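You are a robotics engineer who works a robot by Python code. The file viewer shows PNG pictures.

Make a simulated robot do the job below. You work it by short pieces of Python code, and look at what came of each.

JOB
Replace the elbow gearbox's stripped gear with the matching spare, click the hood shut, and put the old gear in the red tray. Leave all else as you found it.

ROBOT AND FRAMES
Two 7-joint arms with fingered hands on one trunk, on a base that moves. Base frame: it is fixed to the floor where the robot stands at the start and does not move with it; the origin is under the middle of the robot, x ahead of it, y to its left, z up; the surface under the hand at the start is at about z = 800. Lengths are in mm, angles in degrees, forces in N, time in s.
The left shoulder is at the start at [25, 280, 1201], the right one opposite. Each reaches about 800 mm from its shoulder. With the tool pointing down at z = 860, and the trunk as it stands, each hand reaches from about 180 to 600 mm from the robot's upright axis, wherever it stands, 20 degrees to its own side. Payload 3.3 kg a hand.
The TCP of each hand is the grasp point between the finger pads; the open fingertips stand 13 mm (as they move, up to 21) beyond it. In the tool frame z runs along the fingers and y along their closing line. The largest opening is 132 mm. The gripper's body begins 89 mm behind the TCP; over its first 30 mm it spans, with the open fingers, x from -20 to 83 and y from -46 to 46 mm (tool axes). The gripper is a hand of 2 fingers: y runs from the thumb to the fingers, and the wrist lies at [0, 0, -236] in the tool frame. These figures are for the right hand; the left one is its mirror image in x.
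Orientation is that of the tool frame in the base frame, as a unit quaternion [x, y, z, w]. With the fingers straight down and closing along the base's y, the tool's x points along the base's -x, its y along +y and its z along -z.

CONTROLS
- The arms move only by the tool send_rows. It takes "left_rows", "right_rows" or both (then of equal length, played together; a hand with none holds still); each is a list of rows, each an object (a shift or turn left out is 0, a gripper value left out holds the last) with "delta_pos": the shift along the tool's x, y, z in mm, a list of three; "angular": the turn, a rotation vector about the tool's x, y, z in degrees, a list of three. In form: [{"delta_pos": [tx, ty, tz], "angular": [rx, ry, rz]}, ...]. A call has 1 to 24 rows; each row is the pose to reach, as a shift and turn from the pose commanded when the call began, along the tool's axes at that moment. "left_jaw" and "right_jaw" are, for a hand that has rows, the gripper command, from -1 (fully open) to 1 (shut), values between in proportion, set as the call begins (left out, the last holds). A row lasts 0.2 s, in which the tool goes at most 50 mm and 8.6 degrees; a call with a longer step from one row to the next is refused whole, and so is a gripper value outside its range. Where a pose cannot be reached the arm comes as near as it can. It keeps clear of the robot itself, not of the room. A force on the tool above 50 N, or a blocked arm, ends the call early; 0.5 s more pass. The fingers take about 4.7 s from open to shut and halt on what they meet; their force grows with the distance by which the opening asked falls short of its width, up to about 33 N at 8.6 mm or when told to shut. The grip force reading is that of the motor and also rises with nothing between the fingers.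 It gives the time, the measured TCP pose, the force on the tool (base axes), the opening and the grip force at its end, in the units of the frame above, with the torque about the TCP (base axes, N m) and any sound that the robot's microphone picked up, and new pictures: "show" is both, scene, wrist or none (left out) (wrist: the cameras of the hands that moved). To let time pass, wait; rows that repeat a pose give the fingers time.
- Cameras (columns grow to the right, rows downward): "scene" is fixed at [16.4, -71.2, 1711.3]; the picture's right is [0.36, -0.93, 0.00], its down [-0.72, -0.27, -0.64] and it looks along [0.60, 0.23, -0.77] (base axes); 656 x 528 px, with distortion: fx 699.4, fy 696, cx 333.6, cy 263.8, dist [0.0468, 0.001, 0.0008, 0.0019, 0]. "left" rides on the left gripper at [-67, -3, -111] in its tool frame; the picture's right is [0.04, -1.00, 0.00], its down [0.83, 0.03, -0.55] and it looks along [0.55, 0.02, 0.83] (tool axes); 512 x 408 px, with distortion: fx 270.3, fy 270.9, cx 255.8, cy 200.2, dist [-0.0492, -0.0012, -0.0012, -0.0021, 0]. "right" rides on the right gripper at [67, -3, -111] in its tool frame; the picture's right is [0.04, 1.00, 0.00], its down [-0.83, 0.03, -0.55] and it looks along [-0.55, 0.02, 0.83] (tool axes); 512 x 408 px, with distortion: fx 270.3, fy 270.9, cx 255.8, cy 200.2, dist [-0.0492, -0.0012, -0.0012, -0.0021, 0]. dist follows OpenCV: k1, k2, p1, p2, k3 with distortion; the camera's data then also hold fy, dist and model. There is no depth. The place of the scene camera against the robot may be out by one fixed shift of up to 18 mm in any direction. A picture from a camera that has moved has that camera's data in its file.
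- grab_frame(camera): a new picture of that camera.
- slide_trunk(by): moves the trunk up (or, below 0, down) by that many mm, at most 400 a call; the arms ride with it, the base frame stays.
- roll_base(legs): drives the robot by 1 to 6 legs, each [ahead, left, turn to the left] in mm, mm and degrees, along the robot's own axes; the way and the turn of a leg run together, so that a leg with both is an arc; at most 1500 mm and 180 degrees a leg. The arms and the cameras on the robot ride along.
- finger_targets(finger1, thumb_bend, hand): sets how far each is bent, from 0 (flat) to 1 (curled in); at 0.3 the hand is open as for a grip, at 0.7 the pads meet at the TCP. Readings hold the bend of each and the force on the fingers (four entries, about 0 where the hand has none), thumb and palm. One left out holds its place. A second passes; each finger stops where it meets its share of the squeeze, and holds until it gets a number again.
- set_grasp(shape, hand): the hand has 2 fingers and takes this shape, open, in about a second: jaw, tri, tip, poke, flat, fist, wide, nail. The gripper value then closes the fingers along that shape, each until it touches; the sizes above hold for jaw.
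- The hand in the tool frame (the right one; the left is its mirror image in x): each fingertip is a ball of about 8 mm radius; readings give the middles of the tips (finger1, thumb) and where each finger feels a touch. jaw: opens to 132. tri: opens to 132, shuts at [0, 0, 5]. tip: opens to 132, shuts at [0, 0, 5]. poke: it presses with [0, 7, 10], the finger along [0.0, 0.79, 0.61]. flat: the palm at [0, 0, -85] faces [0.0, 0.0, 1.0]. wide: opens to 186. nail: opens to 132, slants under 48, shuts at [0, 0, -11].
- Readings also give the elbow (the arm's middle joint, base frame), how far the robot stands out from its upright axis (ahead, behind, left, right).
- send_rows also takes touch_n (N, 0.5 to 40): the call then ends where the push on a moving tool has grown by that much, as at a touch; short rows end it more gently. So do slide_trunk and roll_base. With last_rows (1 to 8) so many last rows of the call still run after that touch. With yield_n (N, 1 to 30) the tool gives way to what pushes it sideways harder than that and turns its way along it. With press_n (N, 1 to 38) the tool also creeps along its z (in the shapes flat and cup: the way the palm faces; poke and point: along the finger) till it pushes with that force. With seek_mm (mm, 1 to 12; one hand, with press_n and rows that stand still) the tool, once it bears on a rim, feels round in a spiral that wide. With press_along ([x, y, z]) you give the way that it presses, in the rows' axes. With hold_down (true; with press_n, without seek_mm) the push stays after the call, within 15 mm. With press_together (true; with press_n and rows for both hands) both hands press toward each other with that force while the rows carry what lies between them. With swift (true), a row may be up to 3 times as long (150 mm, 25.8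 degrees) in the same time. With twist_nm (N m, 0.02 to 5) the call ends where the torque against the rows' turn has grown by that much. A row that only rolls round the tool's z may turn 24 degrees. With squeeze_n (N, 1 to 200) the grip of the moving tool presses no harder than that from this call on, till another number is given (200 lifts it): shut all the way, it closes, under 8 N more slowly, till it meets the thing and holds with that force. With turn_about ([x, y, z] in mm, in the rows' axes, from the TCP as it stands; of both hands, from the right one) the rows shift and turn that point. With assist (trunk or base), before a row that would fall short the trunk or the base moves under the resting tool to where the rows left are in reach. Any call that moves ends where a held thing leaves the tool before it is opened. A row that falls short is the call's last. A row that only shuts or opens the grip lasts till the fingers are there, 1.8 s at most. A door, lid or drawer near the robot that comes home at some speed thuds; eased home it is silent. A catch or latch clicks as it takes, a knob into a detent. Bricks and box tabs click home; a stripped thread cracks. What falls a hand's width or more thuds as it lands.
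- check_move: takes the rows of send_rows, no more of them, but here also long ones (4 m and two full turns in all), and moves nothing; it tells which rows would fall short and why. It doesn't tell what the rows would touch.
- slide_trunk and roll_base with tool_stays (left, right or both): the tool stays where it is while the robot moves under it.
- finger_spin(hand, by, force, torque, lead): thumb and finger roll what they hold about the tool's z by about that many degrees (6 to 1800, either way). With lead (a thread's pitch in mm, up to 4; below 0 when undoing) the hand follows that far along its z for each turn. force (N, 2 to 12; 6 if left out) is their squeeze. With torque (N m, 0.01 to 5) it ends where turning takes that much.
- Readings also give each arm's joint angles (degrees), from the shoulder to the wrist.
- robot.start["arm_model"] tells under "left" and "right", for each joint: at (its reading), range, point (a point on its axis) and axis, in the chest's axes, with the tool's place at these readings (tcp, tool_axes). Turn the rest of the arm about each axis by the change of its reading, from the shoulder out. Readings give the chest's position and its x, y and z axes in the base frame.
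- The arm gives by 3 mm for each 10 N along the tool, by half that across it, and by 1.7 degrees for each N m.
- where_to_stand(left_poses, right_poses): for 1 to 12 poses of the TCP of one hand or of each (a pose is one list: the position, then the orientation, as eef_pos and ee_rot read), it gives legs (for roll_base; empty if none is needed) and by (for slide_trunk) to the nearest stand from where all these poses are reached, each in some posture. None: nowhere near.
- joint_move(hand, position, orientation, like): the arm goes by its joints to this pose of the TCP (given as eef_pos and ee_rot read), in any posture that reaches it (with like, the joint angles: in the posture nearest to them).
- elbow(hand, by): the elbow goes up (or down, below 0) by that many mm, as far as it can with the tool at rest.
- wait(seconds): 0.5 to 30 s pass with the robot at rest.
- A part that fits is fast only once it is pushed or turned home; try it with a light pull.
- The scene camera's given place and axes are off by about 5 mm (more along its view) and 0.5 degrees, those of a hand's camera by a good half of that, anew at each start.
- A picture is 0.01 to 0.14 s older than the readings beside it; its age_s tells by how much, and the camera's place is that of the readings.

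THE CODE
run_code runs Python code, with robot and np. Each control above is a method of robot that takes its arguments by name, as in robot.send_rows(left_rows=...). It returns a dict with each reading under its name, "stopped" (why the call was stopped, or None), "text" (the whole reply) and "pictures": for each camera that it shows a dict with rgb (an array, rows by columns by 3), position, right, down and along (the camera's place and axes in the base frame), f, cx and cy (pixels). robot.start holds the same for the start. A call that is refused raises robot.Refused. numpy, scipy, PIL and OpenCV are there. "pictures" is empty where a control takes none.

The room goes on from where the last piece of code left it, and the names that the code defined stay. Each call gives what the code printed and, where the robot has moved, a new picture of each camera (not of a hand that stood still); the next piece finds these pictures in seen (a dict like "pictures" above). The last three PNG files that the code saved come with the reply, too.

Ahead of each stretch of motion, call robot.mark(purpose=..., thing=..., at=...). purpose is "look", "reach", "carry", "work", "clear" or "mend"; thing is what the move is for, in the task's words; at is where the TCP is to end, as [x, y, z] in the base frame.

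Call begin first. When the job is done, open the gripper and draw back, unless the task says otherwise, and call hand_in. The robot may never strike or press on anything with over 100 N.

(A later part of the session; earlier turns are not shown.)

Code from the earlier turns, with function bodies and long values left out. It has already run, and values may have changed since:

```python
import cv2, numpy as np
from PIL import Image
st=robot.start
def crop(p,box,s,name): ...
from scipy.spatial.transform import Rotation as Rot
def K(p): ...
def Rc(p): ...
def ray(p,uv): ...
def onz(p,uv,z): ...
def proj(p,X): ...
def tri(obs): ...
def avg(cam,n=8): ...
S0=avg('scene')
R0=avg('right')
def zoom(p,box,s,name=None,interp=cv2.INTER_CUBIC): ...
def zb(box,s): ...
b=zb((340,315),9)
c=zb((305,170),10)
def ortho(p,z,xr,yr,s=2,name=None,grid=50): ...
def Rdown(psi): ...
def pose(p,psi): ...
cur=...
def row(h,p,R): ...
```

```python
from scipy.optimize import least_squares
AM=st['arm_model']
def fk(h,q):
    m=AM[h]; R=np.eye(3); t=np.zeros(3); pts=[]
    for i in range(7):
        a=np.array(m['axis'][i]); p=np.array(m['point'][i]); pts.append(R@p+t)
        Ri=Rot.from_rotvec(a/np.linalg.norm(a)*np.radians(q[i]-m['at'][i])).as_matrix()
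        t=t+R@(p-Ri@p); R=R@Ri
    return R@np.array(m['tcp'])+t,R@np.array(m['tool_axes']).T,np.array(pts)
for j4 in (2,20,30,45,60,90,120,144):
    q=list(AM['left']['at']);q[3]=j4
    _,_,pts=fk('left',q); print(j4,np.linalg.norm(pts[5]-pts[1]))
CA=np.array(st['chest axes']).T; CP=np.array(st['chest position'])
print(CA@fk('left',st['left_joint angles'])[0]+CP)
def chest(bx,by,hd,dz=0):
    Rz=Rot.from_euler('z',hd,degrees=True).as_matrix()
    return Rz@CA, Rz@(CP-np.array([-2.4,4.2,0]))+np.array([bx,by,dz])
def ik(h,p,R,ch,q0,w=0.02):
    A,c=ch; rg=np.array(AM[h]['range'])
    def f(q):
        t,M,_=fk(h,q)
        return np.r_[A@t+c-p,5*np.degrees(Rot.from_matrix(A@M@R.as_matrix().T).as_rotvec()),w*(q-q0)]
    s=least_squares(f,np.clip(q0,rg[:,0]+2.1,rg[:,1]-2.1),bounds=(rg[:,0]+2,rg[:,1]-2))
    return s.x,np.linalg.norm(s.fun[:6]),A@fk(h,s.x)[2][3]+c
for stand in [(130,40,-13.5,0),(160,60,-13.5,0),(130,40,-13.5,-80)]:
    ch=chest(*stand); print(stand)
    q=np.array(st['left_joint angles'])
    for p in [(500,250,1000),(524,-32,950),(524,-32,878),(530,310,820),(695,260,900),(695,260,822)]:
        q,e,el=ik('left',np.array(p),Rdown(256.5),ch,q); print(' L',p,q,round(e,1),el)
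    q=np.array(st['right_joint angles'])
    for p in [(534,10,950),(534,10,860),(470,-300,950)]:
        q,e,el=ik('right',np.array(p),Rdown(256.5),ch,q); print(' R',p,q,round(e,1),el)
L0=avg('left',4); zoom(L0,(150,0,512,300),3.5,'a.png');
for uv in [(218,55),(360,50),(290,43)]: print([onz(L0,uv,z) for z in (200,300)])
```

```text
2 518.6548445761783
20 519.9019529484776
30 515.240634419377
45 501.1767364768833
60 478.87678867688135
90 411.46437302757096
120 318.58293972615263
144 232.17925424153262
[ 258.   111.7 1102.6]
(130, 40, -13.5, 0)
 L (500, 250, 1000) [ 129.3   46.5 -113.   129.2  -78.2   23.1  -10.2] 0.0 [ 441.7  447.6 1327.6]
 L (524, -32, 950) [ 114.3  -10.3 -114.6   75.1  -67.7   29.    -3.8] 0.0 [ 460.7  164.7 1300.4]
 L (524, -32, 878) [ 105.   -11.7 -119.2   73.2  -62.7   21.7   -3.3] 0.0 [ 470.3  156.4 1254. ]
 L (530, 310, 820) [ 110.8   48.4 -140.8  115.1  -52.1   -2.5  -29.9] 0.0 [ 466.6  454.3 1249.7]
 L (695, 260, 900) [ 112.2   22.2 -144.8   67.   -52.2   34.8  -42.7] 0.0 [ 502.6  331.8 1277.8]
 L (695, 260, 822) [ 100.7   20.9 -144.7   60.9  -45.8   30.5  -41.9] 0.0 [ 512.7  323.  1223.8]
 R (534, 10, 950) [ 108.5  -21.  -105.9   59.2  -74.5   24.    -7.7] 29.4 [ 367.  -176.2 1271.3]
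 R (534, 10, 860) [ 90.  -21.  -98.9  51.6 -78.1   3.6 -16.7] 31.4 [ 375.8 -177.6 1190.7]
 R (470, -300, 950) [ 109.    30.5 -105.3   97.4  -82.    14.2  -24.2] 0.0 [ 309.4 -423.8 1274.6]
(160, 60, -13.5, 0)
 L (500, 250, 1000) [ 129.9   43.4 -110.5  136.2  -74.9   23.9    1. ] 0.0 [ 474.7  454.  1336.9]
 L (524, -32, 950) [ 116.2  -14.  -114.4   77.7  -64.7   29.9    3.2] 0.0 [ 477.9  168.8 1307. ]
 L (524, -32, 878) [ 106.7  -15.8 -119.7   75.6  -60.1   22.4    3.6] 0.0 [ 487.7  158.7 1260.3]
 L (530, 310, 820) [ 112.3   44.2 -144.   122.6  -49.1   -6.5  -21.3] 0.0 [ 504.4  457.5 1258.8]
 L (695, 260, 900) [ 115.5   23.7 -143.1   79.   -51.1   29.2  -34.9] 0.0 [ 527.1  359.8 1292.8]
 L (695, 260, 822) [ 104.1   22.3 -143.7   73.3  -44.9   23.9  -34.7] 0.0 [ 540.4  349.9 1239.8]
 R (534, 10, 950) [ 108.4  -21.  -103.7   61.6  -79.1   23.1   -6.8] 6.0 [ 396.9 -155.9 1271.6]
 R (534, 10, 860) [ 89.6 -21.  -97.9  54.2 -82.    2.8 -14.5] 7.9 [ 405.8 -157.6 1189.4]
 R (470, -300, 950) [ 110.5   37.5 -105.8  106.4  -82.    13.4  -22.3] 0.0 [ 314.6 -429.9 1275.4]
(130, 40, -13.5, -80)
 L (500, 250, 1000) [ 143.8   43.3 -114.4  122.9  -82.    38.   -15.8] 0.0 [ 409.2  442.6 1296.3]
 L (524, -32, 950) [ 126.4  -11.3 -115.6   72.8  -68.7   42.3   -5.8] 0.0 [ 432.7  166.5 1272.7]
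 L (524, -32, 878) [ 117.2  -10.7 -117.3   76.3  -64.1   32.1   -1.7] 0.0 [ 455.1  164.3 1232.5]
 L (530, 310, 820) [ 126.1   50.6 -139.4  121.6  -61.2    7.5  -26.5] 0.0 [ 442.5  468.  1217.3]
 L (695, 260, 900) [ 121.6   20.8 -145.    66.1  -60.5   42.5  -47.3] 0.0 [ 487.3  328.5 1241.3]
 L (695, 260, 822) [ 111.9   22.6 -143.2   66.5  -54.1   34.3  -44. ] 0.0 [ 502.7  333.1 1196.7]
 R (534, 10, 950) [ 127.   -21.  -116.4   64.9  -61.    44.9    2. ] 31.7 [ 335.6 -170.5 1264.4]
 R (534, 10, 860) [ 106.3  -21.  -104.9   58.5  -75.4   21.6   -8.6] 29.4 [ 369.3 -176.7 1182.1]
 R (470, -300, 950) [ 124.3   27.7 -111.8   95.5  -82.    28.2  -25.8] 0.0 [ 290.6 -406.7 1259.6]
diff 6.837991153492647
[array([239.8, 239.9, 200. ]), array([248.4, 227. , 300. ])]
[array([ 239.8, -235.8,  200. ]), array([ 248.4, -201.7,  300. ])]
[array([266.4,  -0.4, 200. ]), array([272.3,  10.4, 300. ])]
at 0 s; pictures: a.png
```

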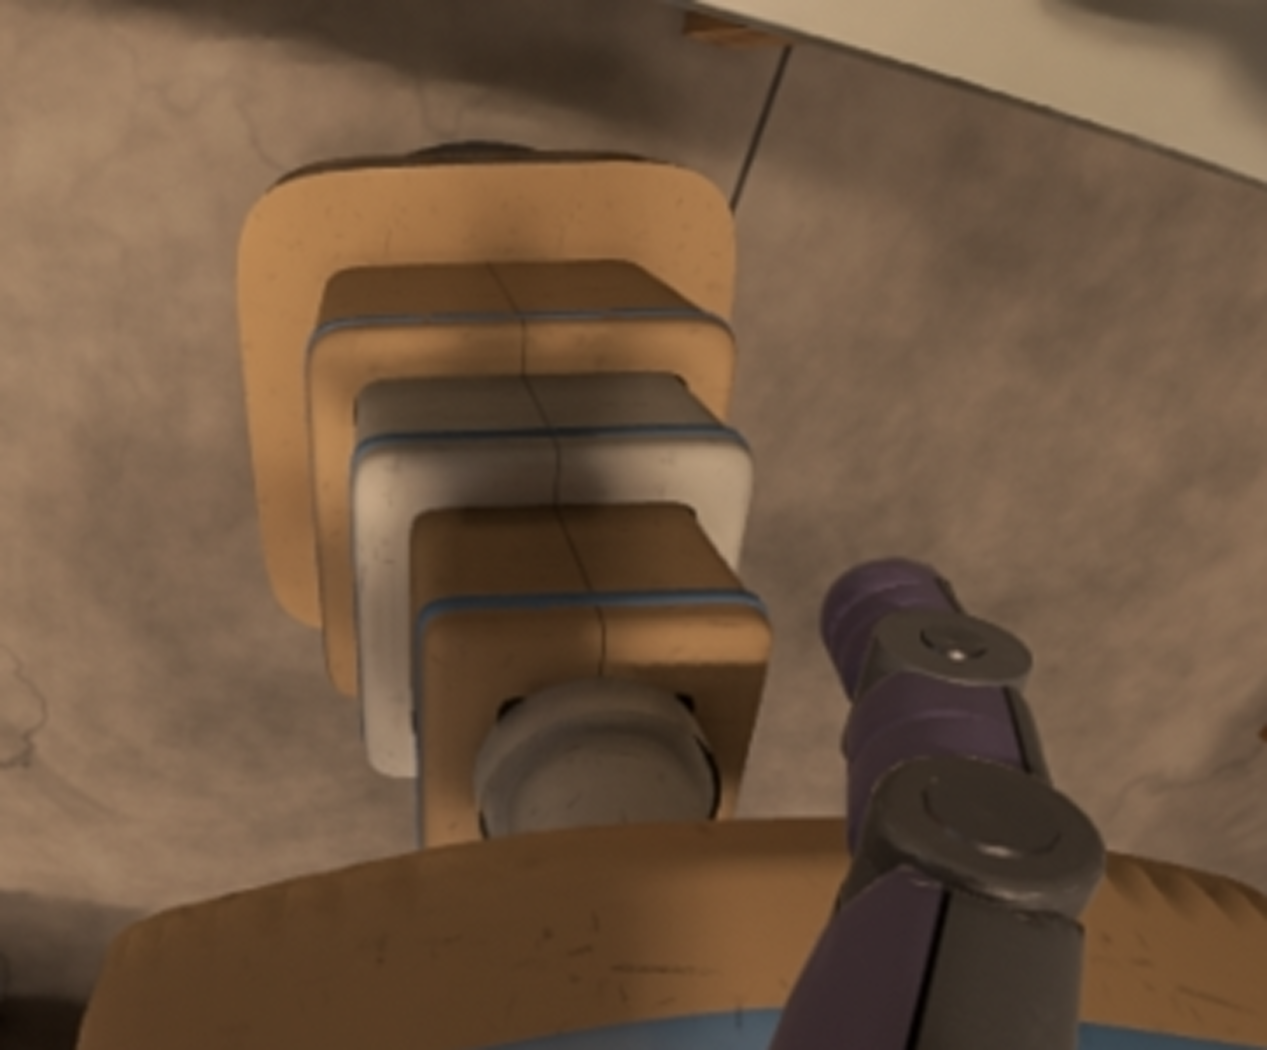

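```python
def ony(p,uv,y):
    d=ray(p,uv); o=np.array(p['position']); return o+d*(y-o[1])/d[1]
a=zb((150,0),3.5)
for uv in [(488,262),(522,315),(525,375),(552,432),(556,505),(596,600)]: print(uv,ony(L0,a(*uv),2))
for uv in [(683,33),(728,48),(785,42),(688,12)]: print('leg',onz(L0,a(*uv),0))
for uv in [(680,0),(1265,183)]: print('edge',onz(L0,a(*uv),790))
for uv in [(130,0),(511,123),(125,160)]: print('edgeR',onz(R0,uv,790))
zoom(L0,(330,0,400,40),12,'a.png')
print(robot.where_to_stand(left_poses=[pose((524,-32,880),256.5),pose((524,-32,930),256.5),pose((530,310,820),256.5),pose((695,260,822),256.5)])['text'])
print(robot.where_to_stand(left_poses=[pose((524,-32,880),256.5),pose((524,-32,930),256.5)],right_poses=[pose((534,10,860),256.5),pose((534,10,930),256.5)])['text'])
ax=np.array([0.9724,-0.2334,0])
for t in (15,25):
    Rt=Rot.from_rotvec(ax*np.radians(t))*Rdown(256.5); print(Rt.as_matrix()[:,2])
    print(robot.where_to_stand(left_poses=[pose((524,-32,880),256.5),pose((524,-32,930),256.5),pose((530,310,820),256.5),pose((695,260,822),256.5)],right_poses=[[534,10,860]+list(Rt.as_quat()),[534,10,930]+list(Rt.as_quat())])['text'])
```

```text
(488, 262) [171.4   2.  211.6]
(522, 315) [171.6   2.  459.6]
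(525, 375) [134.2   2.  488. ]
(552, 432) [131.7   2.  615.7]
(556, 505) [ 94.4   2.  645.8]
(596, 600) [ 94.    2.  774.4]
leg [ 363.1 -226.     0. ]
leg [ 348.5 -276.7    0. ]
leg [ 353.4 -338.4    0. ]
leg [ 382.1 -229.2    0. ]
edge [349.7  -5.2 790. ]
edge [ 288.2 -261.2  790. ]
edgeR [ 287.5 -295.1  790. ]
edgeR [387.6 149.5 790. ]
edgeR [ 459.3 -335.9  790. ]
legs: [[150.0, 0.0, 0.0], [0.0, 0.0, -15.0]]
by: -100.0
legs: [[225.0, 75.0, 0.0], [0.0, 0.0, -15.0]]
by: 0.0
[ 0.1  0.3 -1. ]
legs: [[225.0, 75.0, 0.0], [0.0, 0.0, -15.0]]
by: 0.0
[ 0.1  0.4 -0.9]
legs: [[150.0, 0.0, 0.0], [0.0, 0.0, -15.0]]
by: -100.0
at 0 s; pictures: scene, a.png
```

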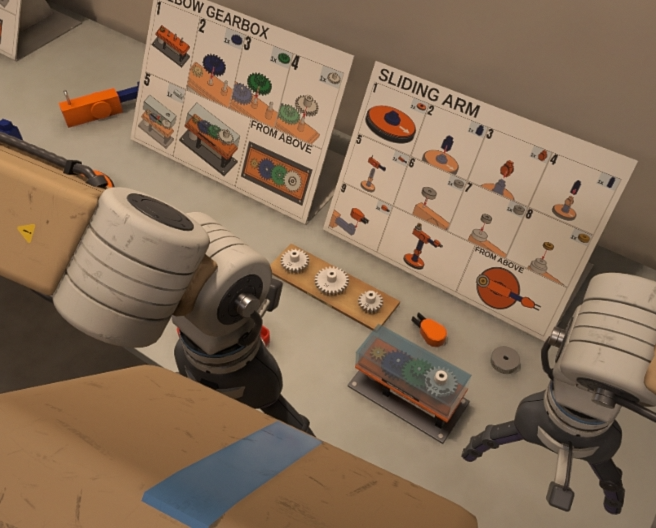

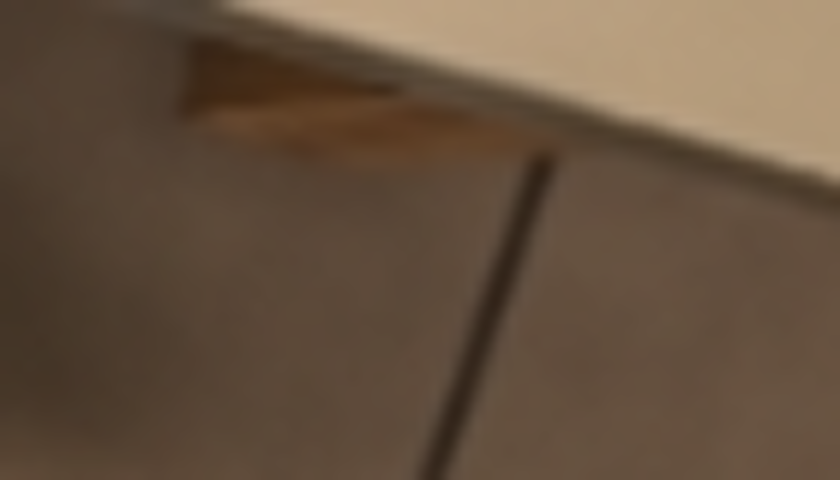

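```python
U=np.array([0.9724,-0.2334,0]);V=np.array([0.2334,0.9724,0]);Z=np.array([0,0,1.])
def uvz(u,v,z): return U*u+V*v+Z*z
def touv(p): return np.array([np.dot(p,U),np.dot(p,V),p[2]])
for u,v in [(175,130),(185,125),(200,125)]:
    B=uvz(u,v,0); ch=chest(B[0],B[1],-13.5,0); print(u,v,B)
    q=np.array(st['left_joint angles'])
    for p in [uvz(500,400,1000),(524,-32,930),(524,-32,878),(530,310,820),(695,260,822)]:
        q,e,el=ik('left',np.array(p),Rdown(256.5),ch,q); print(' L',p,q,round(e,1),touv(el))
    q=np.array(st['right_joint angles'])
    for p in [(534,10,930),(534,10,860),uvz(500,-130,950)]:
        q,e,el=ik('right',np.array(p),Rdown(256.5),ch,q); print(' R',p,q,round(e,1),touv(el))
```

```text
175 130 [200.5  85.6   0. ]
 L [ 579.6  272.3 1000. ] [ 127.4   41.6 -112.1  125.2  -77.    23.1   -9. ] 0.0 [ 399.5  579.5 1331.2]
 L (524, -32, 930) [ 112.   -19.2 -109.9   77.1  -67.9   24.9    7.7] 0.0 [ 455.7  284.7 1286.3]
 L (524, -32, 878) [ 105.1  -20.7 -114.7   75.2  -64.3   19.7    7.6] 0.0 [ 461.7  278.5 1252.4]
 L (530, 310, 820) [ 107.2   42.  -136.8  131.1  -54.4  -13.1  -10. ] 0.0 [ 429.5  586.2 1244.1]
 L (695, 260, 822) [ 104.2   24.9 -136.    85.3  -50.3   14.7  -29.2] 0.0 [ 473.4  510.4 1242.1]
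 R (534, 10, 930) [ 121.4  -16.8 -121.4   88.3  -49.8   29.7   17.8] 0.0 [ 445.8  -47.3 1324.7]
 R (534, 10, 860) [ 111.5  -19.9 -127.7   84.8  -46.6   22.4   17.2] 0.0 [ 459.1  -34.3 1276.6]
 R [ 455.9 -243.1  950. ] [ 137.1   26.4 -142.1  126.9  -45.4   17.4   -1.5] 0.0 [ 406.7 -268.8 1378. ]
185 125 [209.1  78.4   0. ]
 L [ 579.6  272.3 1000. ] [ 128.3   43.4 -112.1  128.1  -77.1   23.2   -7.8] 0.0 [ 403.2  581.6 1331. ]
 L (524, -32, 930) [ 112.2  -17.7 -108.6   81.4  -67.9   23.2   10.4] 0.0 [ 468.1  286.7 1288.7]
 L (524, -32, 878) [ 105.3  -19.3 -113.6   79.5  -64.3   17.9   10.1] 0.0 [ 474.4  280.1 1254.7]
 L (530, 310, 820) [ 106.5   44.2 -136.3  133.2  -55.7  -14.7  -10. ] 0.0 [ 433.4  589.5 1240. ]
 L (695, 260, 822) [ 104.2   27.4 -134.6   88.3  -51.7   12.4  -29.3] 0.0 [ 478.8  516.7 1241.4]
 R (534, 10, 930) [ 121.5  -17.3 -120.    89.5  -50.4   28.9   19.4] 0.0 [ 454.5  -49.6 1325. ]
 R (534, 10, 860) [ 111.5  -20.6 -126.5   86.   -47.2   21.5   18.7] 0.0 [ 467.4  -36.1 1276.8]
 R [ 455.9 -243.1  950. ] [ 136.9   26.7 -140.4  129.3  -46.3   16.3    0.8] 0.0 [ 416.7 -274.5 1377.6]
200 125 [223.7  74.9   0. ]
 L [ 579.6  272.3 1000. ] [ 129.4   44.6 -111.6  132.4  -76.5   23.5   -4.5] 0.0 [ 412.7  586.3 1332.3]
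 L (524, -32, 930) [ 112.8  -17.3 -107.6   85.7  -67.2   22.2   14.2] 0.0 [ 482.7  288.3 1292.1]
 L (524, -32, 878) [ 106.   -19.1 -112.9   83.7  -63.7   16.6   13.8] 0.0 [ 489.1  281.  1258. ]
 L (530, 310, 820) [ 106.    44.8 -136.6  136.4  -56.3  -17.3   -7.9] 0.0 [ 446.7  592.  1237.2]
 L (695, 260, 822) [ 104.6   29.5 -133.8   93.1  -52.4    9.6  -27.7] 0.0 [ 489.3  526.2 1242.6]
 R (534, 10, 930) [ 121.3  -16.7 -117.5   92.9  -51.9   26.8   21.7] 0.0 [ 470.2  -52.1 1325.7]
 R (534, 10, 860) [ 111.4  -20.1 -124.4   89.4  -48.6   19.2   20.8] 0.0 [ 483.   -37.7 1277.5]
 R [ 455.9 -243.1  950. ] [ 136.5   28.7 -137.7  133.1  -48.7   14.7    3.1] 0.0 [ 429.8 -282.9 1374.1]
at 0 s; pictures: none, as the robot has not moved
```

```python
def upd(r,keys=None):
    global last
    last=r
    for h in ('left','right'):
        if h+'_eef_pos' in r: cur[h]=(np.array(r[h+'_eef_pos'],float),Rot.from_quat(r[h+'_ee_rot']))
    return r
robot.mark(purpose='reach',thing="elbow gearbox's hood",at=[537,-178,997])
r=upd(robot.roll_base(legs=[[207,100,-13.5]])); print(r['text'])
```

```text
time: 2.2
left_eef_pos: [491.9, 122.9, 1100.6]
left_ee_rot: [0.116, 0.993, 0.001, 0.0]
left_ft_force: [1.2, -1.1, -0.1]
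left_moment: [0.01, 0.03, -0.01]
left_width: 132.0
left_grip_force: 0.1
left_shape: jaw
left_bend: [0.3, 0.3]
left_finger forces: [0.0, 0.1, 0.1, 0.1, 0.0, 0.0]
left_fingertips: [[-0.1, 73.7, 5.0], [0.5, -74.7, 5.2]]
left_joint angles: [140.3, 15.0, -94.3, 120.5, -70.1, 44.4, -68.2]
left_elbow: [499.5, 344.5, 1416.6]
right_eef_pos: [536.1, -177.2, 996.7]
right_ee_rot: [0.116, 0.993, -0.001, 0.0]
right_ft_force: [0.2, -0.6, 0.1]
right_moment: [0.04, 0.02, 0.02]
right_width: 131.9
right_grip_force: 0.1
right_shape: jaw
right_bend: [0.3, 0.3]
right_finger forces: [0.1, 0.0, 0.0, 0.0, 0.1, 0.1]
right_fingertips: [[0.2, 73.9, 5.3], [-1.2, -73.1, 5.0]]
right_joint angles: [123.1, 19.4, -110.9, 106.6, -72.1, 25.7, 85.8]
right_elbow: [395.9, -332.1, 1340.2]
trunk travel left (down, up): [-483.0, 278.0]
robot x, y, heading: [217.9, 74.2, -13.3]
stands out: [411.0, 308.0, 386.0, 415.0]
chest position: [221.6, 71.8, 1201.3]
chest axes: [[0.9729, -0.2297, -0.0265], [0.2298, 0.9732, 0.0006], [0.0257, -0.0066, 0.9996]]
at 2 s; pictures: scene, right, left
```

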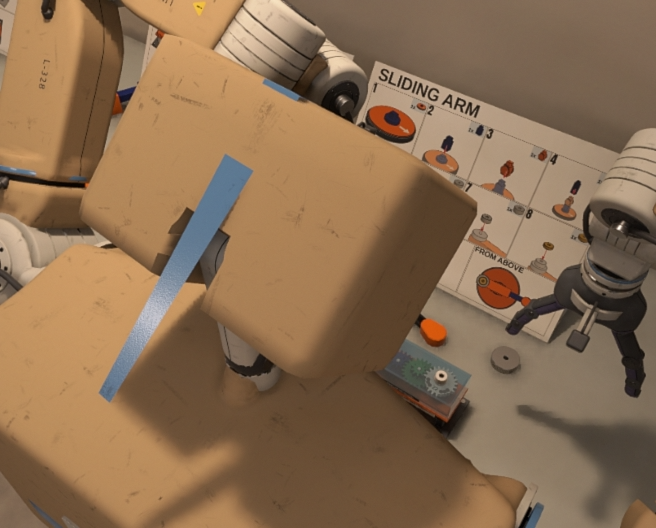

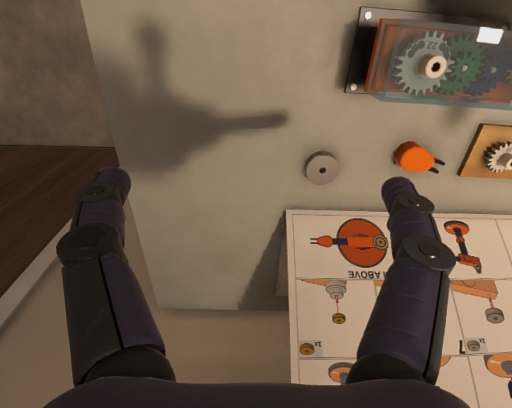

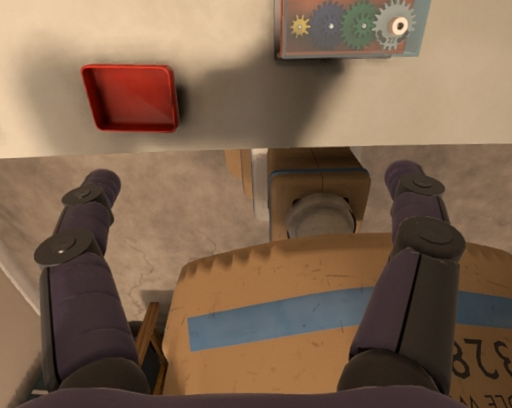

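```python
R1=avg('right',10); L1=avg('left',12)
zoom(R1,(340,0,512,115),8,'a.png'); zoom(L1,(265,0,440,75),8,'b.png'); zoom(L1,(70,50,200,145),8,'c.png');
print(R1['position'],L1['position'])
```

```text
diff 3.8746234170751634
diff 0.9941119025735294
[ 469.4 -164.9 1107.6] [ 557.2  105.  1212.5]
at 2 s; pictures: a.png, b.png, c.png
```

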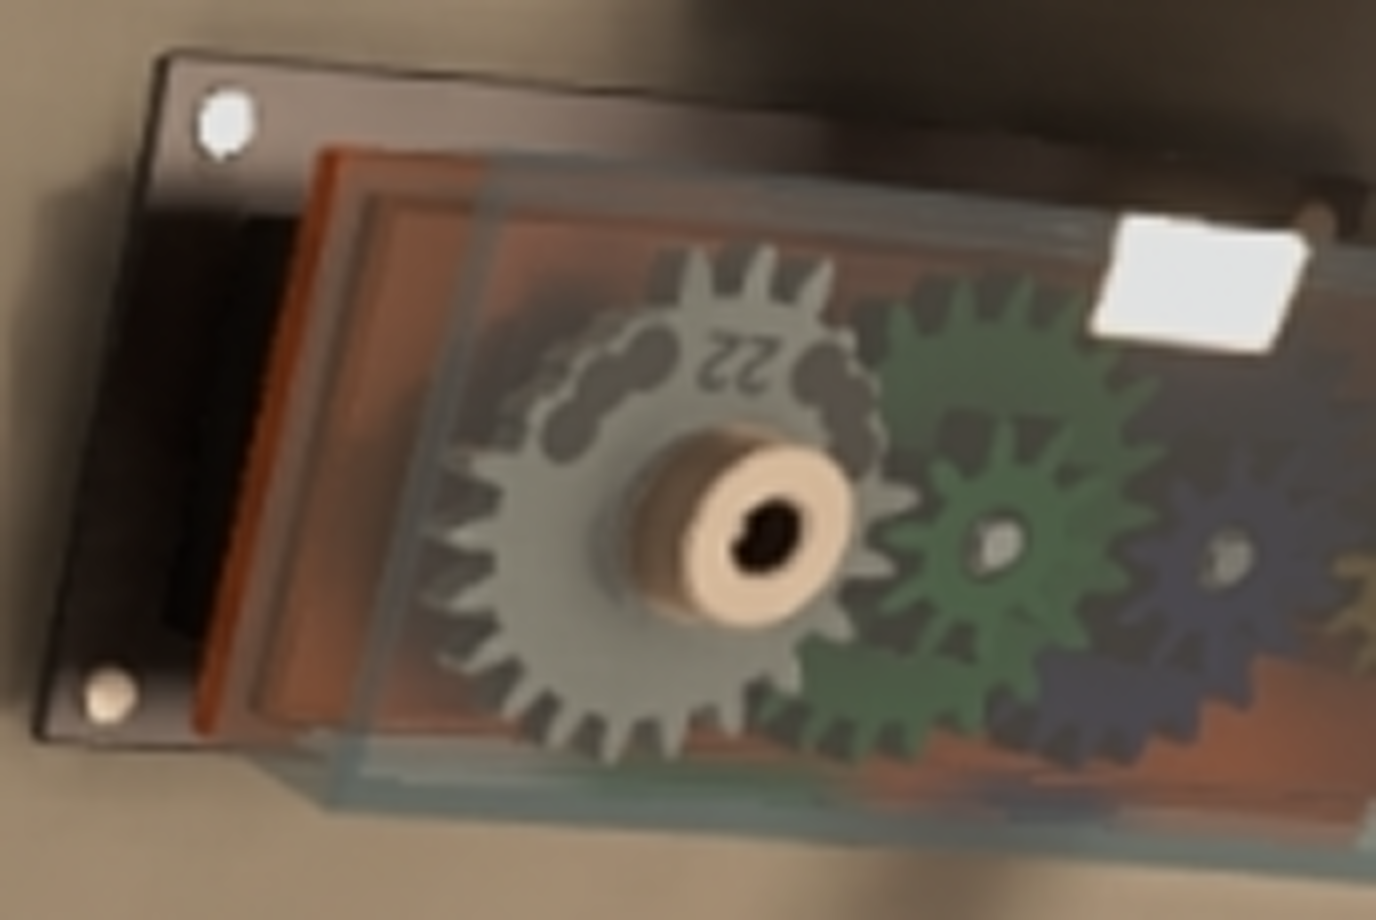

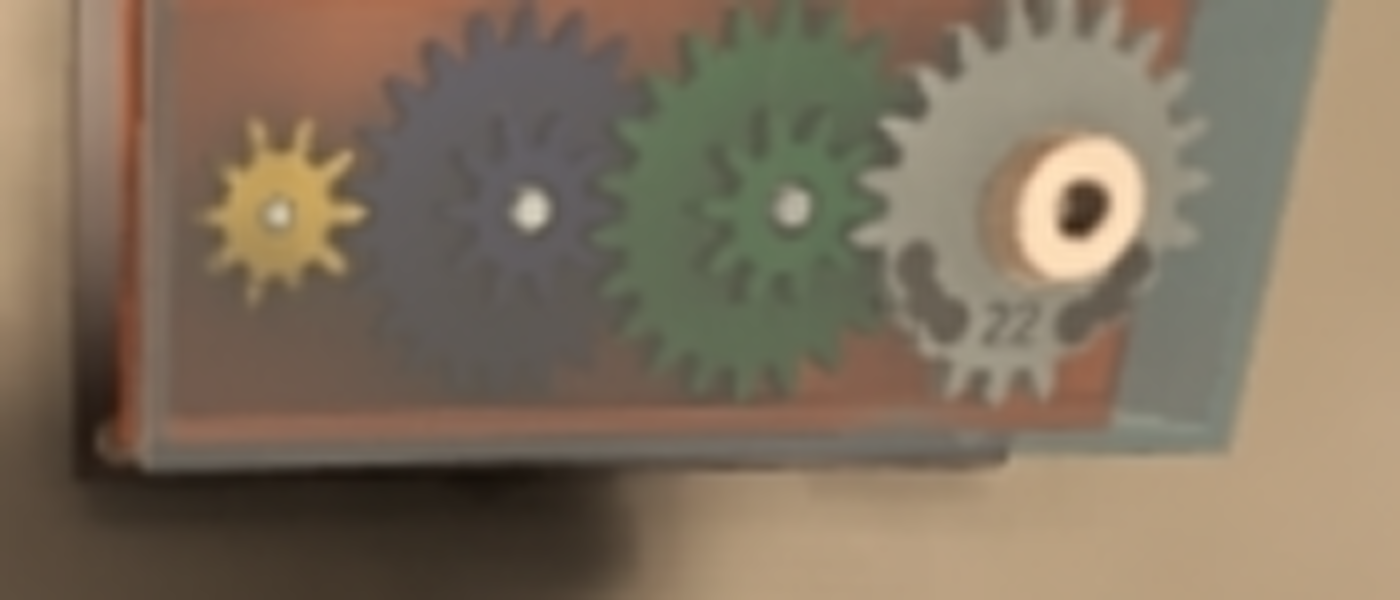

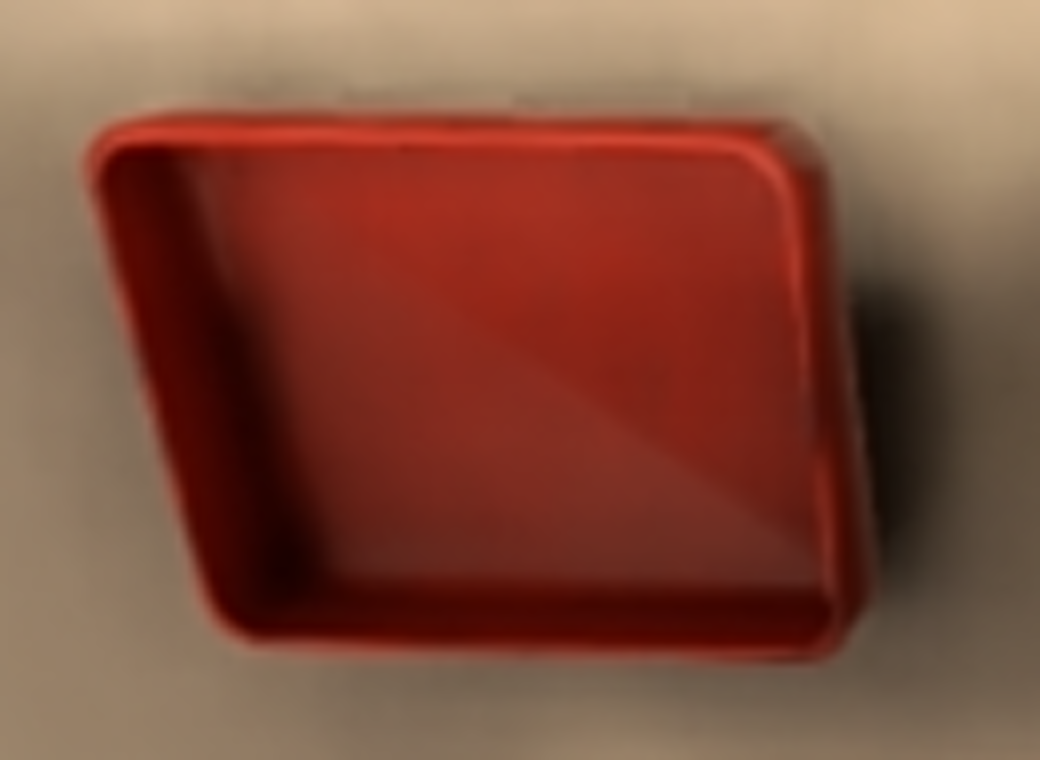

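```python
r1=zb((340,0),8); l1=zb((265,0),8); lt=zb((70,50),8)
def T(n,obs):
    X,e=tri(obs); print(n,X,'uv',touv(X),np.array(e)); return X
T('hub',[(R1,r1(767,536)),(L1,l1(1083,208)),(R0,c(656,868)),(S0,b(911,545))])
T('hub LR',[(R1,r1(767,536)),(L1,l1(1083,208))])
T('hub RR',[(R1,r1(767,536)),(R0,c(656,868))])
T('green',[(R1,r1(1000,543)),(L1,l1(793,207))])
T('blue',[(R1,r1(1232,554)),(L1,l1(531,209))])
T('hoodNR',[(R1,r1(484,155)),(L1,l1(1228,452))])
T('hoodFR',[(R1,r1(322,808)),(R0,c(285,941))])
T('screwNR',[(R1,r1(227,122)),(R0,c(351,168))])
T('screwFR',[(R1,r1(110,695)),(R0,c(155,548))])
T('tooth',[(R1,r1(767,245)),(L1,l1(996,405))])
print([touv(onz(L1,l1(*x),878)) for x in [(140,470),(1228,452),(1333,0),(145,0)]])
print([touv(onz(R1,r1(*x),878)) for x in [(484,155),(322,808),(1375,885),(1375,248)]])
print([touv(onz(L1,lt(*x),815)) for x in [(75,120),(795,130),(845,662),(225,645)]])
from scipy.interpolate import CubicSpline, PchipInterpolator
from scipy.spatial.transform import Slerp
cmd=dict(cur)
def row(h,p,R):
    p0,R0_=cmd[h]
    return {'delta_pos':[float(v) for v in R0_.inv().apply(np.array(p,float)-p0)],'angular':[float(v) for v in np.degrees((R0_.inv()*R).as_rotvec())]}
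def ease(n,a=0.25):
    t=np.linspace(0,1,2001); v=np.minimum(1,np.minimum(t,1-t)/a+0.08); s=np.cumsum(v); s=(s-s[0])/(s[-1]-s[0])
    return np.interp(np.arange(1,n+1)/n,t,s)
def path(h,pts,R1_,n=None,step=40,astep=7.5,rend=1.0):
    p0,R0_=cmd[h]; P=np.array([p0]+[np.array(p,float) for p in pts])
    d=np.r_[0,np.cumsum(np.linalg.norm(np.diff(P,axis=0),axis=1)+1e-6)]
    sp=PchipInterpolator(d/d[-1],P); tt=np.linspace(0,1,500); Q=sp(tt); L=np.r_[0,np.cumsum(np.linalg.norm(np.diff(Q,axis=0),axis=1)+1e-9)]
    ang=np.degrees((R0_.inv()*R1_).magnitude())
    if n is None: n=int(min(24,max(2,np.ceil(1.3*max(L[-1]/step,ang/astep/rend)))))
    sl=Slerp([0,1],Rot.concatenate([R0_,R1_]))
    return [(sp(np.interp(s*L[-1],L,tt)),sl(min(1,s/rend))) for s in ease(n)]
def rows(h,ps): return [row(h,p,R) for p,R in ps]
RD=Rdown(256.5)
pl=path('left',[uvz(470,340,1060),uvz(520,400,1000)],RD,n=16)
pr=path('right',[uvz(525,50,985),uvz(517,133,925)],RD,n=16)
print(robot.check_move(left_rows=rows('left',pl+[pl[-1]]),right_rows=rows('right',pr+[(uvz(517,133,862),RD)]))['text'])
```

```text
hub [518.8 -35.5 892.2] uv [512.8  86.6 892.2] [2.4 1.9 1.1 3.8]
hub LR [518.4 -37.8 891.6] uv [512.9  84.2 891.6] [0.5 0.5]
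hub RR [519.3 -35.4 889.8] uv [513.3  86.8 889.8] [1.2 1.2]
green [526.1  -5.5 877.9] uv [512.9 117.5 877.9] [0.3 0.3]
blue [533.6  26.8 869. ] uv [512.6 150.6 869. ] [0.1 0.1]
hoodNR [482.8 -62.  882. ] uv [483.9  52.4 882. ] [1.3 1.3]
hoodFR [540.  -73.1 882.2] uv [542.1  55.  882.2] [2. 2.]
screwNR [480.7 -56.1 801.5] uv [480.5  57.6 801.5] [1.1 1.1]
screwFR [544.8 -71.3 801.6] uv [546.4  57.9 801.6] [1.1 1.1]
tooth [495.2 -32.1 876.4] uv [489.   84.4 876.4] [0.8 0.8]
[array([482.6, 204.3, 878. ]), array([482.2,  50.3, 878. ]), array([536. ,  49.6, 878. ]), array([537.3, 204.1, 878. ])]
[array([485.1,  54.1, 878. ]), array([543.4,  54.8, 878. ]), array([542.9, 177. , 878. ]), array([483.9, 145. , 878. ])]
[array([481.9, 473.9, 815. ]), array([473.1, 350.8, 815. ]), array([380.8, 360.4, 815. ]), array([389.8, 479.5, 815. ])]
every row is in reach
left fingertips at the last pose, as now bent (base frame): [[527.0, 286.0, 996.0], [672.0, 251.0, 995.0]]
right fingertips at the last pose, as now bent (base frame): [[462.0, 26.0, 859.0], [605.0, -8.0, 859.0]]
at 2 s; pictures: scene
```

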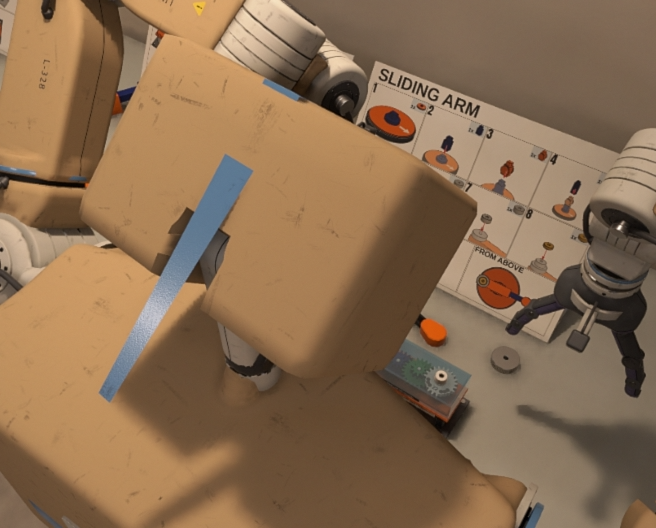

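```python
def jw(w): return float(1-2*w/132)
def brief(r,hs=('left','right')):
    print('t',r['time'],'stopped:',r['stopped'])
    for h in hs:
        R_=Rot.from_quat(r[h+'_ee_rot'])
        print(h,'uvz',touv(np.array(r[h+'_eef_pos'])),'rot',touv(np.degrees((R_*RD.inv()).as_rotvec())),'F',touv(np.array(r[h+'_ft_force'])),'M',r[h+'_moment'],'w',r[h+'_width'],'g',r[h+'_grip_force'],r[h+'_finger forces'],r[h+'_fingertips'])
    known=set(st.keys())
    for k in r:
        if k not in known: print('  ',k,':',r[k])
def go(L=None,R=None,**kw):
    if L: kw['left_rows']=rows('left',L)
    if R: kw['right_rows']=rows('right',R)
    r=upd(robot.send_rows(**kw))
    special=r['stopped'] or any(k in kw for k in ('press_n','yield_n'))
    for h,ps in (('left',L),('right',R)):
        if ps: cmd[h]=cur[h] if special else (np.array(ps[-1][0],float),ps[-1][1])
    brief(r,[h for h,ps in (('left',L),('right',R)) if ps]); return r
def mark(p,t,at): robot.mark(purpose=p,thing=t,at=[float(x) for x in at])
pl=path('left',[uvz(470,350,1055),uvz(520,420,985)],RD,n=14)
pr=path('right',[uvz(522,55,978),uvz(513,129,920)],RD,n=14)
mark('reach',"elbow gearbox's hood",pr[-1][0])
r=go(pl,pr,left_jaw=jw(44),right_jaw=jw(88)); print(r['text'])
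```

```text
t 6.2 stopped: None
left uvz [519.8 421.1 987.9] rot [-0.3 -0.   0. ] F [ 0.3 -0.4 -0.9] M [0.0, 0.02, 0.0] w 43.7 g 0.0 [0.0, 0.1, 0.0, 0.0, 0.0, 0.0] [[0.2, 29.7, 5.1], [0.4, -29.7, 5.4]]
right uvz [512.4 129.2 922.2] rot [0.3 0.  0. ] F [-0.3 -0.4 -0.3] M [0.02, 0.0, -0.02] w 88.3 g 0.1 [0.0, 0.0, 0.1, 0.0, 0.0, 0.0] [[0.3, 51.7, 4.6], [0.9, -52.9, 4.7]]
   left joints allow a turn about the tool's z of : [160.0, -180.0]
   right joints allow a turn about the tool's z of : [160.0, 0.0]
time: 6.2
left_eef_pos: [603.7, 288.1, 987.9]
left_ee_rot: [-0.619, 0.785, -0.002, -0.002]
left_ft_force: [0.2, -0.5, -0.9]
left_moment: [0.0, 0.02, 0.0]
left_width: 43.7
left_grip_force: 0.0
left_shape: jaw
left_bend: [0.57, 0.57]
left_finger forces: [0.0, 0.1, 0.0, 0.0, 0.0, 0.0]
left_fingertips: [[0.2, 29.7, 5.1], [0.4, -29.7, 5.4]]
left_joint angles: [130.5, 43.8, -120.0, 124.4, -73.2, 21.5, -13.7]
left_elbow: [525.0, 477.3, 1332.6]
right_eef_pos: [528.4, 6.0, 922.2]
right_ee_rot: [-0.619, 0.785, 0.002, 0.002]
right_ft_force: [-0.4, -0.3, -0.3]
right_moment: [0.02, 0.0, -0.02]
right_width: 88.3
right_grip_force: 0.1
right_shape: jaw
right_bend: [0.43, 0.44]
right_finger forces: [0.0, 0.0, 0.1, 0.0, 0.0, 0.0]
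right_fingertips: [[0.3, 51.7, 4.6], [0.9, -52.9, 4.7]]
right_joint angles: [118.8, -14.1, -116.2, 93.7, -54.7, 24.3, 19.6]
right_elbow: [443.0, -168.9, 1318.3]
left joints allow a turn about the tool's z of: [160.0, -180.0]
right joints allow a turn about the tool's z of: [160.0, 0.0]
trunk travel left (down, up): [-483.0, 278.0]
robot x, y, heading: [217.4, 74.2, -13.3]
stands out: [398.0, 308.0, 537.0, 341.0]
chest position: [224.0, 74.2, 1200.6]
chest axes: [[0.9729, -0.2295, -0.0275], [0.2295, 0.9733, -0.0016], [0.0271, -0.0047, 0.9996]]
at 6 s; pictures: scene, right, left
```

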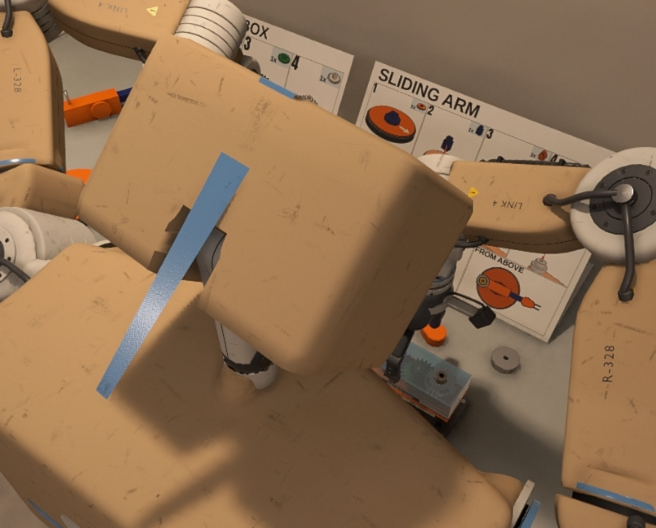

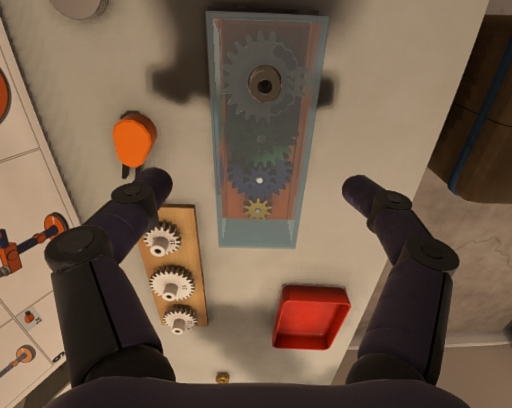

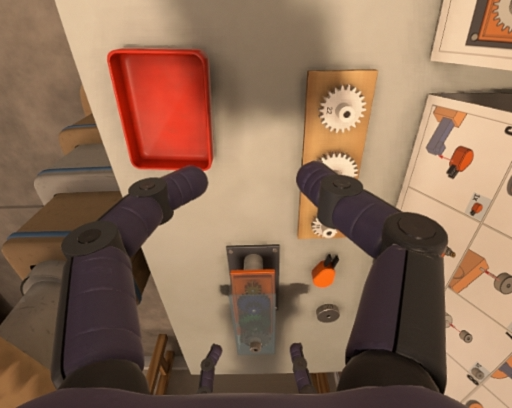

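```python
R2=avg('right',10); L2=avg('left',12)
zoom(R2,(190,0,345,260),5,'a.png'); zoom(L2,(305,70,385,150),12,'b.png'); zoom(L2,(190,235,320,395),7,'c.png');
```

```text
diff 1.0287798713235294
diff 8.178169998468137
at 6 s; pictures: a.png, b.png, c.png
```

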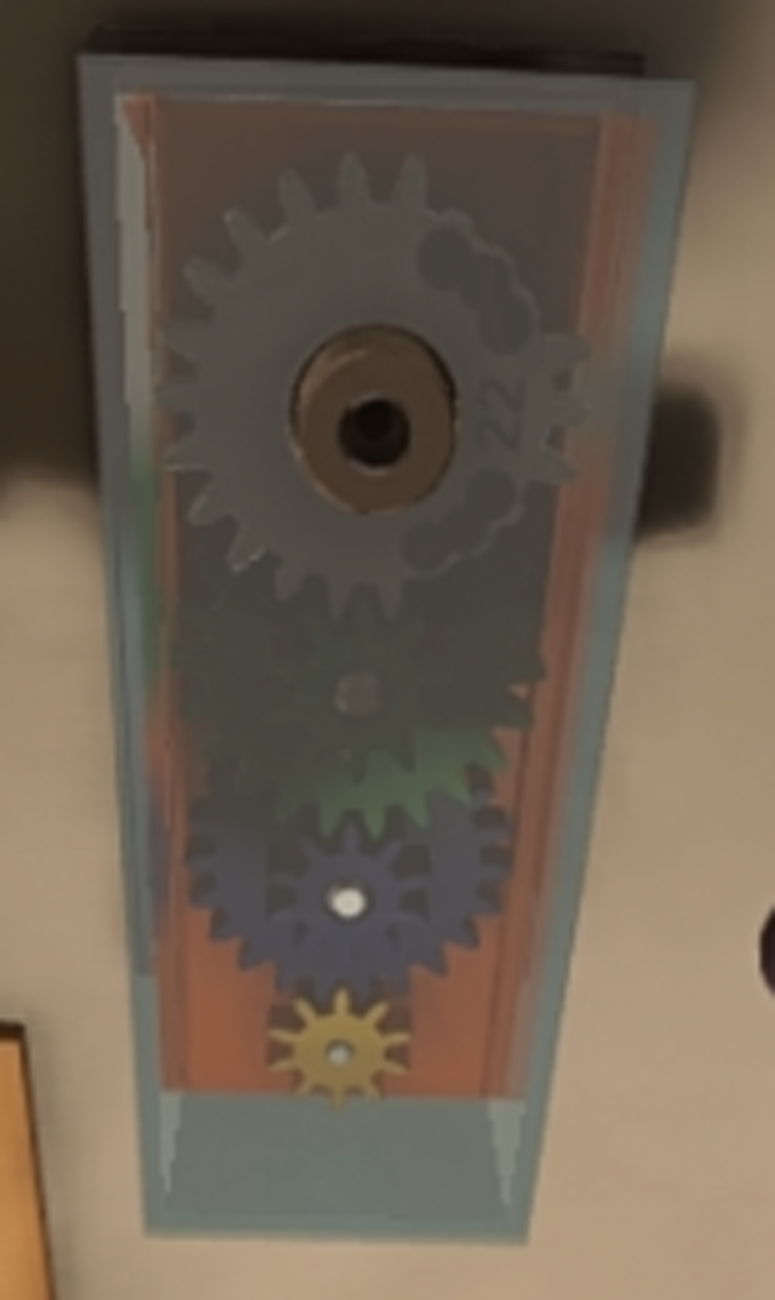

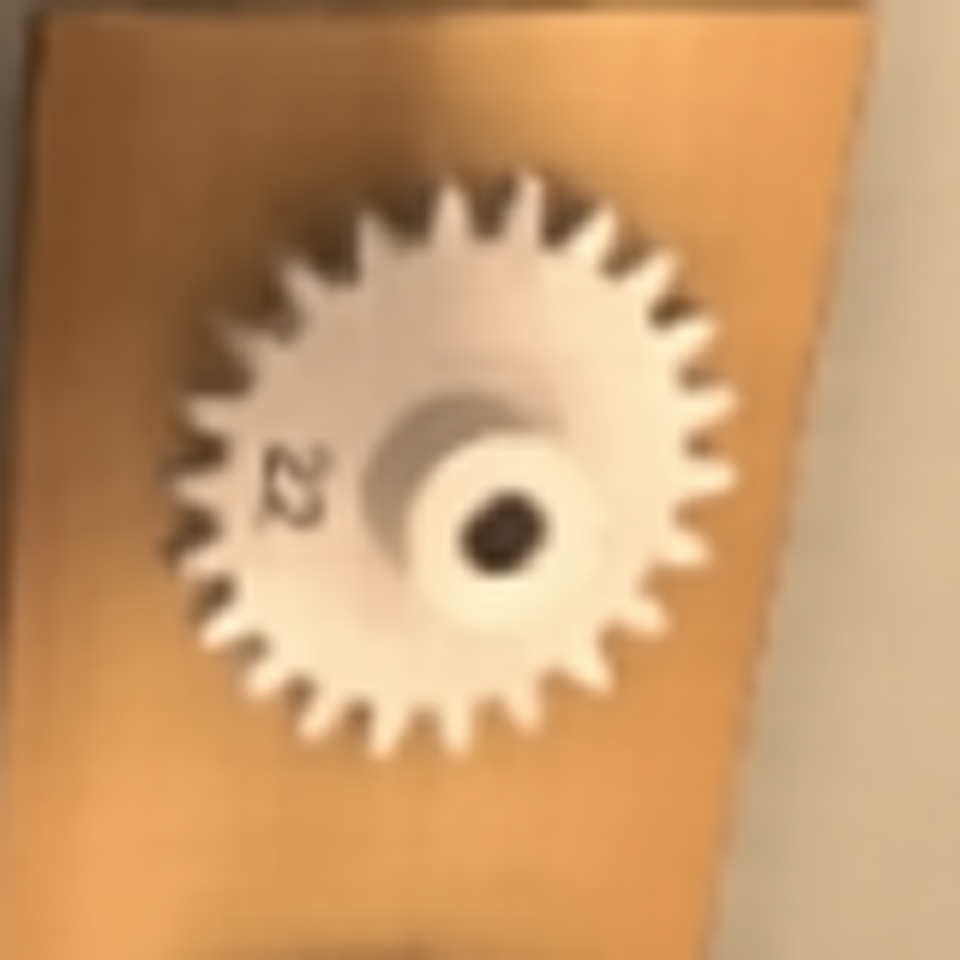

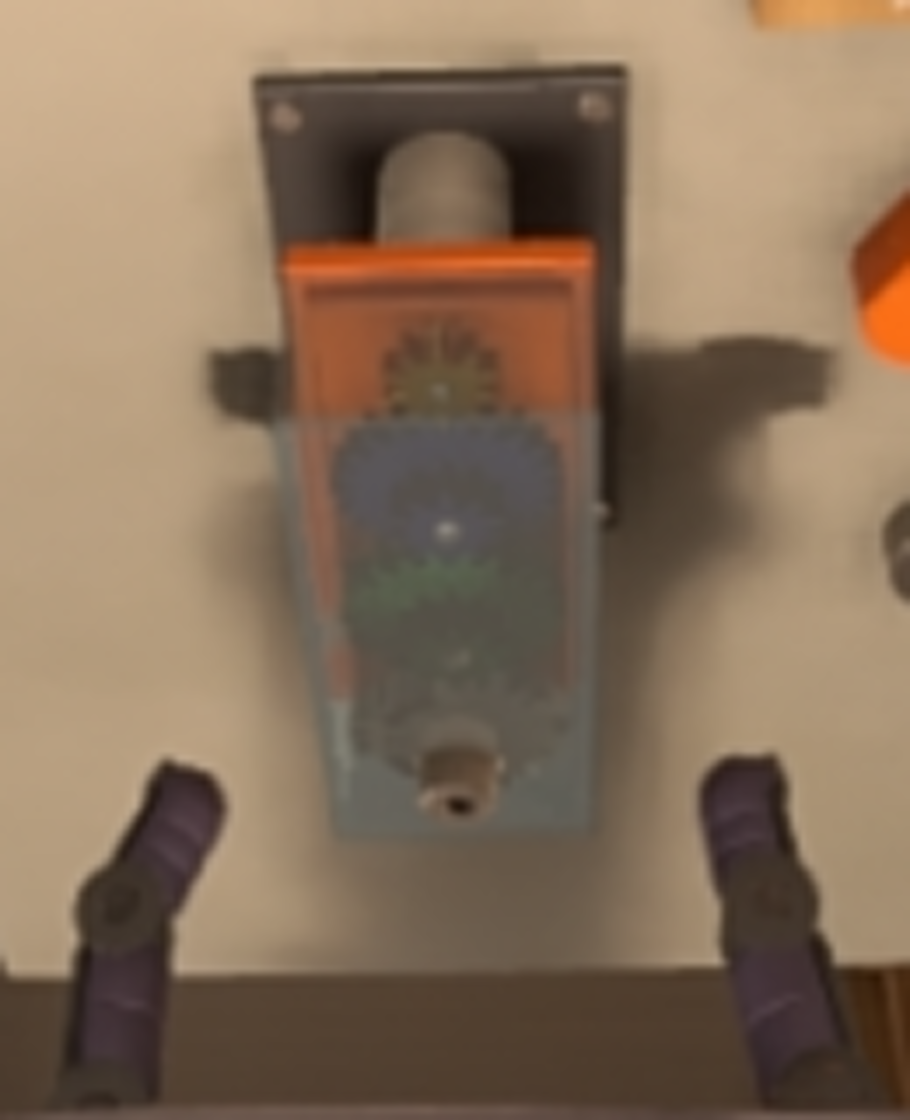

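```python
r2=zb((190,0),5); l2=zb((190,235),7); l2s=zb((305,70),12)
T('hub',[(R2,r2(374,433)),(L2,l2(458,803))])
T('hub RR',[(R2,r2(374,433)),(R1,r1(767,536))])
T('hub LL',[(L1,l1(1083,208)),(L2,l2(458,803))])
T('FR',[(R2,r2(78,54)),(L2,l2(598,836))]);T('NR',[(R2,r2(697,81)),(L2,l2(333,838))])
T('FL',[(R2,r2(145,1236)),(L2,l2(606,412))]);T('NL',[(R2,r2(528,1245)),(L2,l2(275,418))])
T('blue',[(R2,r2(348,902)),(L2,l2(447,528))])
T('green',[(R2,r2(357,694)),(R1,r1(1000,543))])
for z in (880,883):
    C=np.array([touv(onz(R2,r2(*x),z)) for x in [(78,54),(697,81),(145,1236),(528,1245)]]); print(C,C.mean(0))
T('spare',[(L2,l2s(503,533)),(R2,(177.5,332))]);T('spare',[(L2,l2s(503,533)),(S0,zb((270,235),9)(218,167))])
def tips(h,r=None):
    r=r or last; return np.array(r[h+'_eef_pos'])+Rot.from_quat(r[h+'_ee_rot']).apply(r[h+'_fingertips'])
print(proj(R2,tips('right')),proj(L2,tips('left')),proj(L2,tips('right')))
def ov(p,box,s,pts,name,rad=None):
    im=zoom(p,box,s).copy()
    for X in pts:
        q=(proj(p,X)[0]-box[:2]+.5)*s-.5
        cv2.drawMarker(im,tuple(int(round(v)) for v in q),(0,255,0),0,8,1)
        if rad:
            d=X-p['position'];d/=np.linalg.norm(d);e1=np.cross(d,[1,0,0]);e1/=np.linalg.norm(e1);e2=np.cross(d,e1)
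            Q=(proj(p,[X+rad*(np.cos(t)*e1+np.sin(t)*e2) for t in np.linspace(0,6.283,50)])-box[:2]+.5)*s-.5
            cv2.polylines(im,[Q.round().astype(np.int32)],True,(0,255,0),1)
    Image.fromarray(im).save(name)
ov(R2,(110,140,410,260),4,tips('right'),'a.png',8);ov(L2,(110,140,410,260),4,tips('left'),'b.png',8)
```

```text
hub [514.3 -30.9 895.3] uv [507.3  90.  895.3] [2.6 2.6]
hub RR [519.1 -30.1 880.7] uv [511.8  91.9 880.7] [2.6 2.6]
hub LL [514.3 -35.9 893.1] uv [508.5  85.2 893.1] [4. 4.]
FR [535.3 -67.  888.6] uv [536.2  59.8 888.6] [1.7 1.7]
NR [478.9 -54.1 886.4] uv [478.4  59.2 886.4] [3. 3.]
FL [569.8  75.  885.5] uv [536.5 205.9 885.5] [0.7 0.7]
NL [513.1  89.2 884.9] uv [478.1 206.5 884.9] [1.3 1.3]
blue [529.2  32.  873.2] uv [507.1 154.7 873.2] [2. 2.]
green [526.9   3.2 867.7] uv [511.6 126.1 867.7] [2.6 2.6]
[[539.2  59.5 880. ]
 [480.   59.  880. ]
 [538.  211.3 880. ]
 [478.2 211.  880. ]] [508.9 135.2 880. ]
[[538.7  59.6 883. ]
 [480.6  59.1 883. ]
 [537.6 208.4 883. ]
 [479.  208.1 883. ]] [509.  133.8 883. ]
spare [684.9 257.6 837.5] uv [605.8 410.3 837.5] [0.8 0.8]
spare [686.9 256.8 840.9] uv [608.  410.1 840.9] [2.5 2.5]
[[359.  182.6]
 [148.2 174.1]] [[197.1 185.8]
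 [316.8 181.6]] [[220.5 351.7]
 [299.7 349.9]]
at 6 s; pictures: a.png, b.png
```

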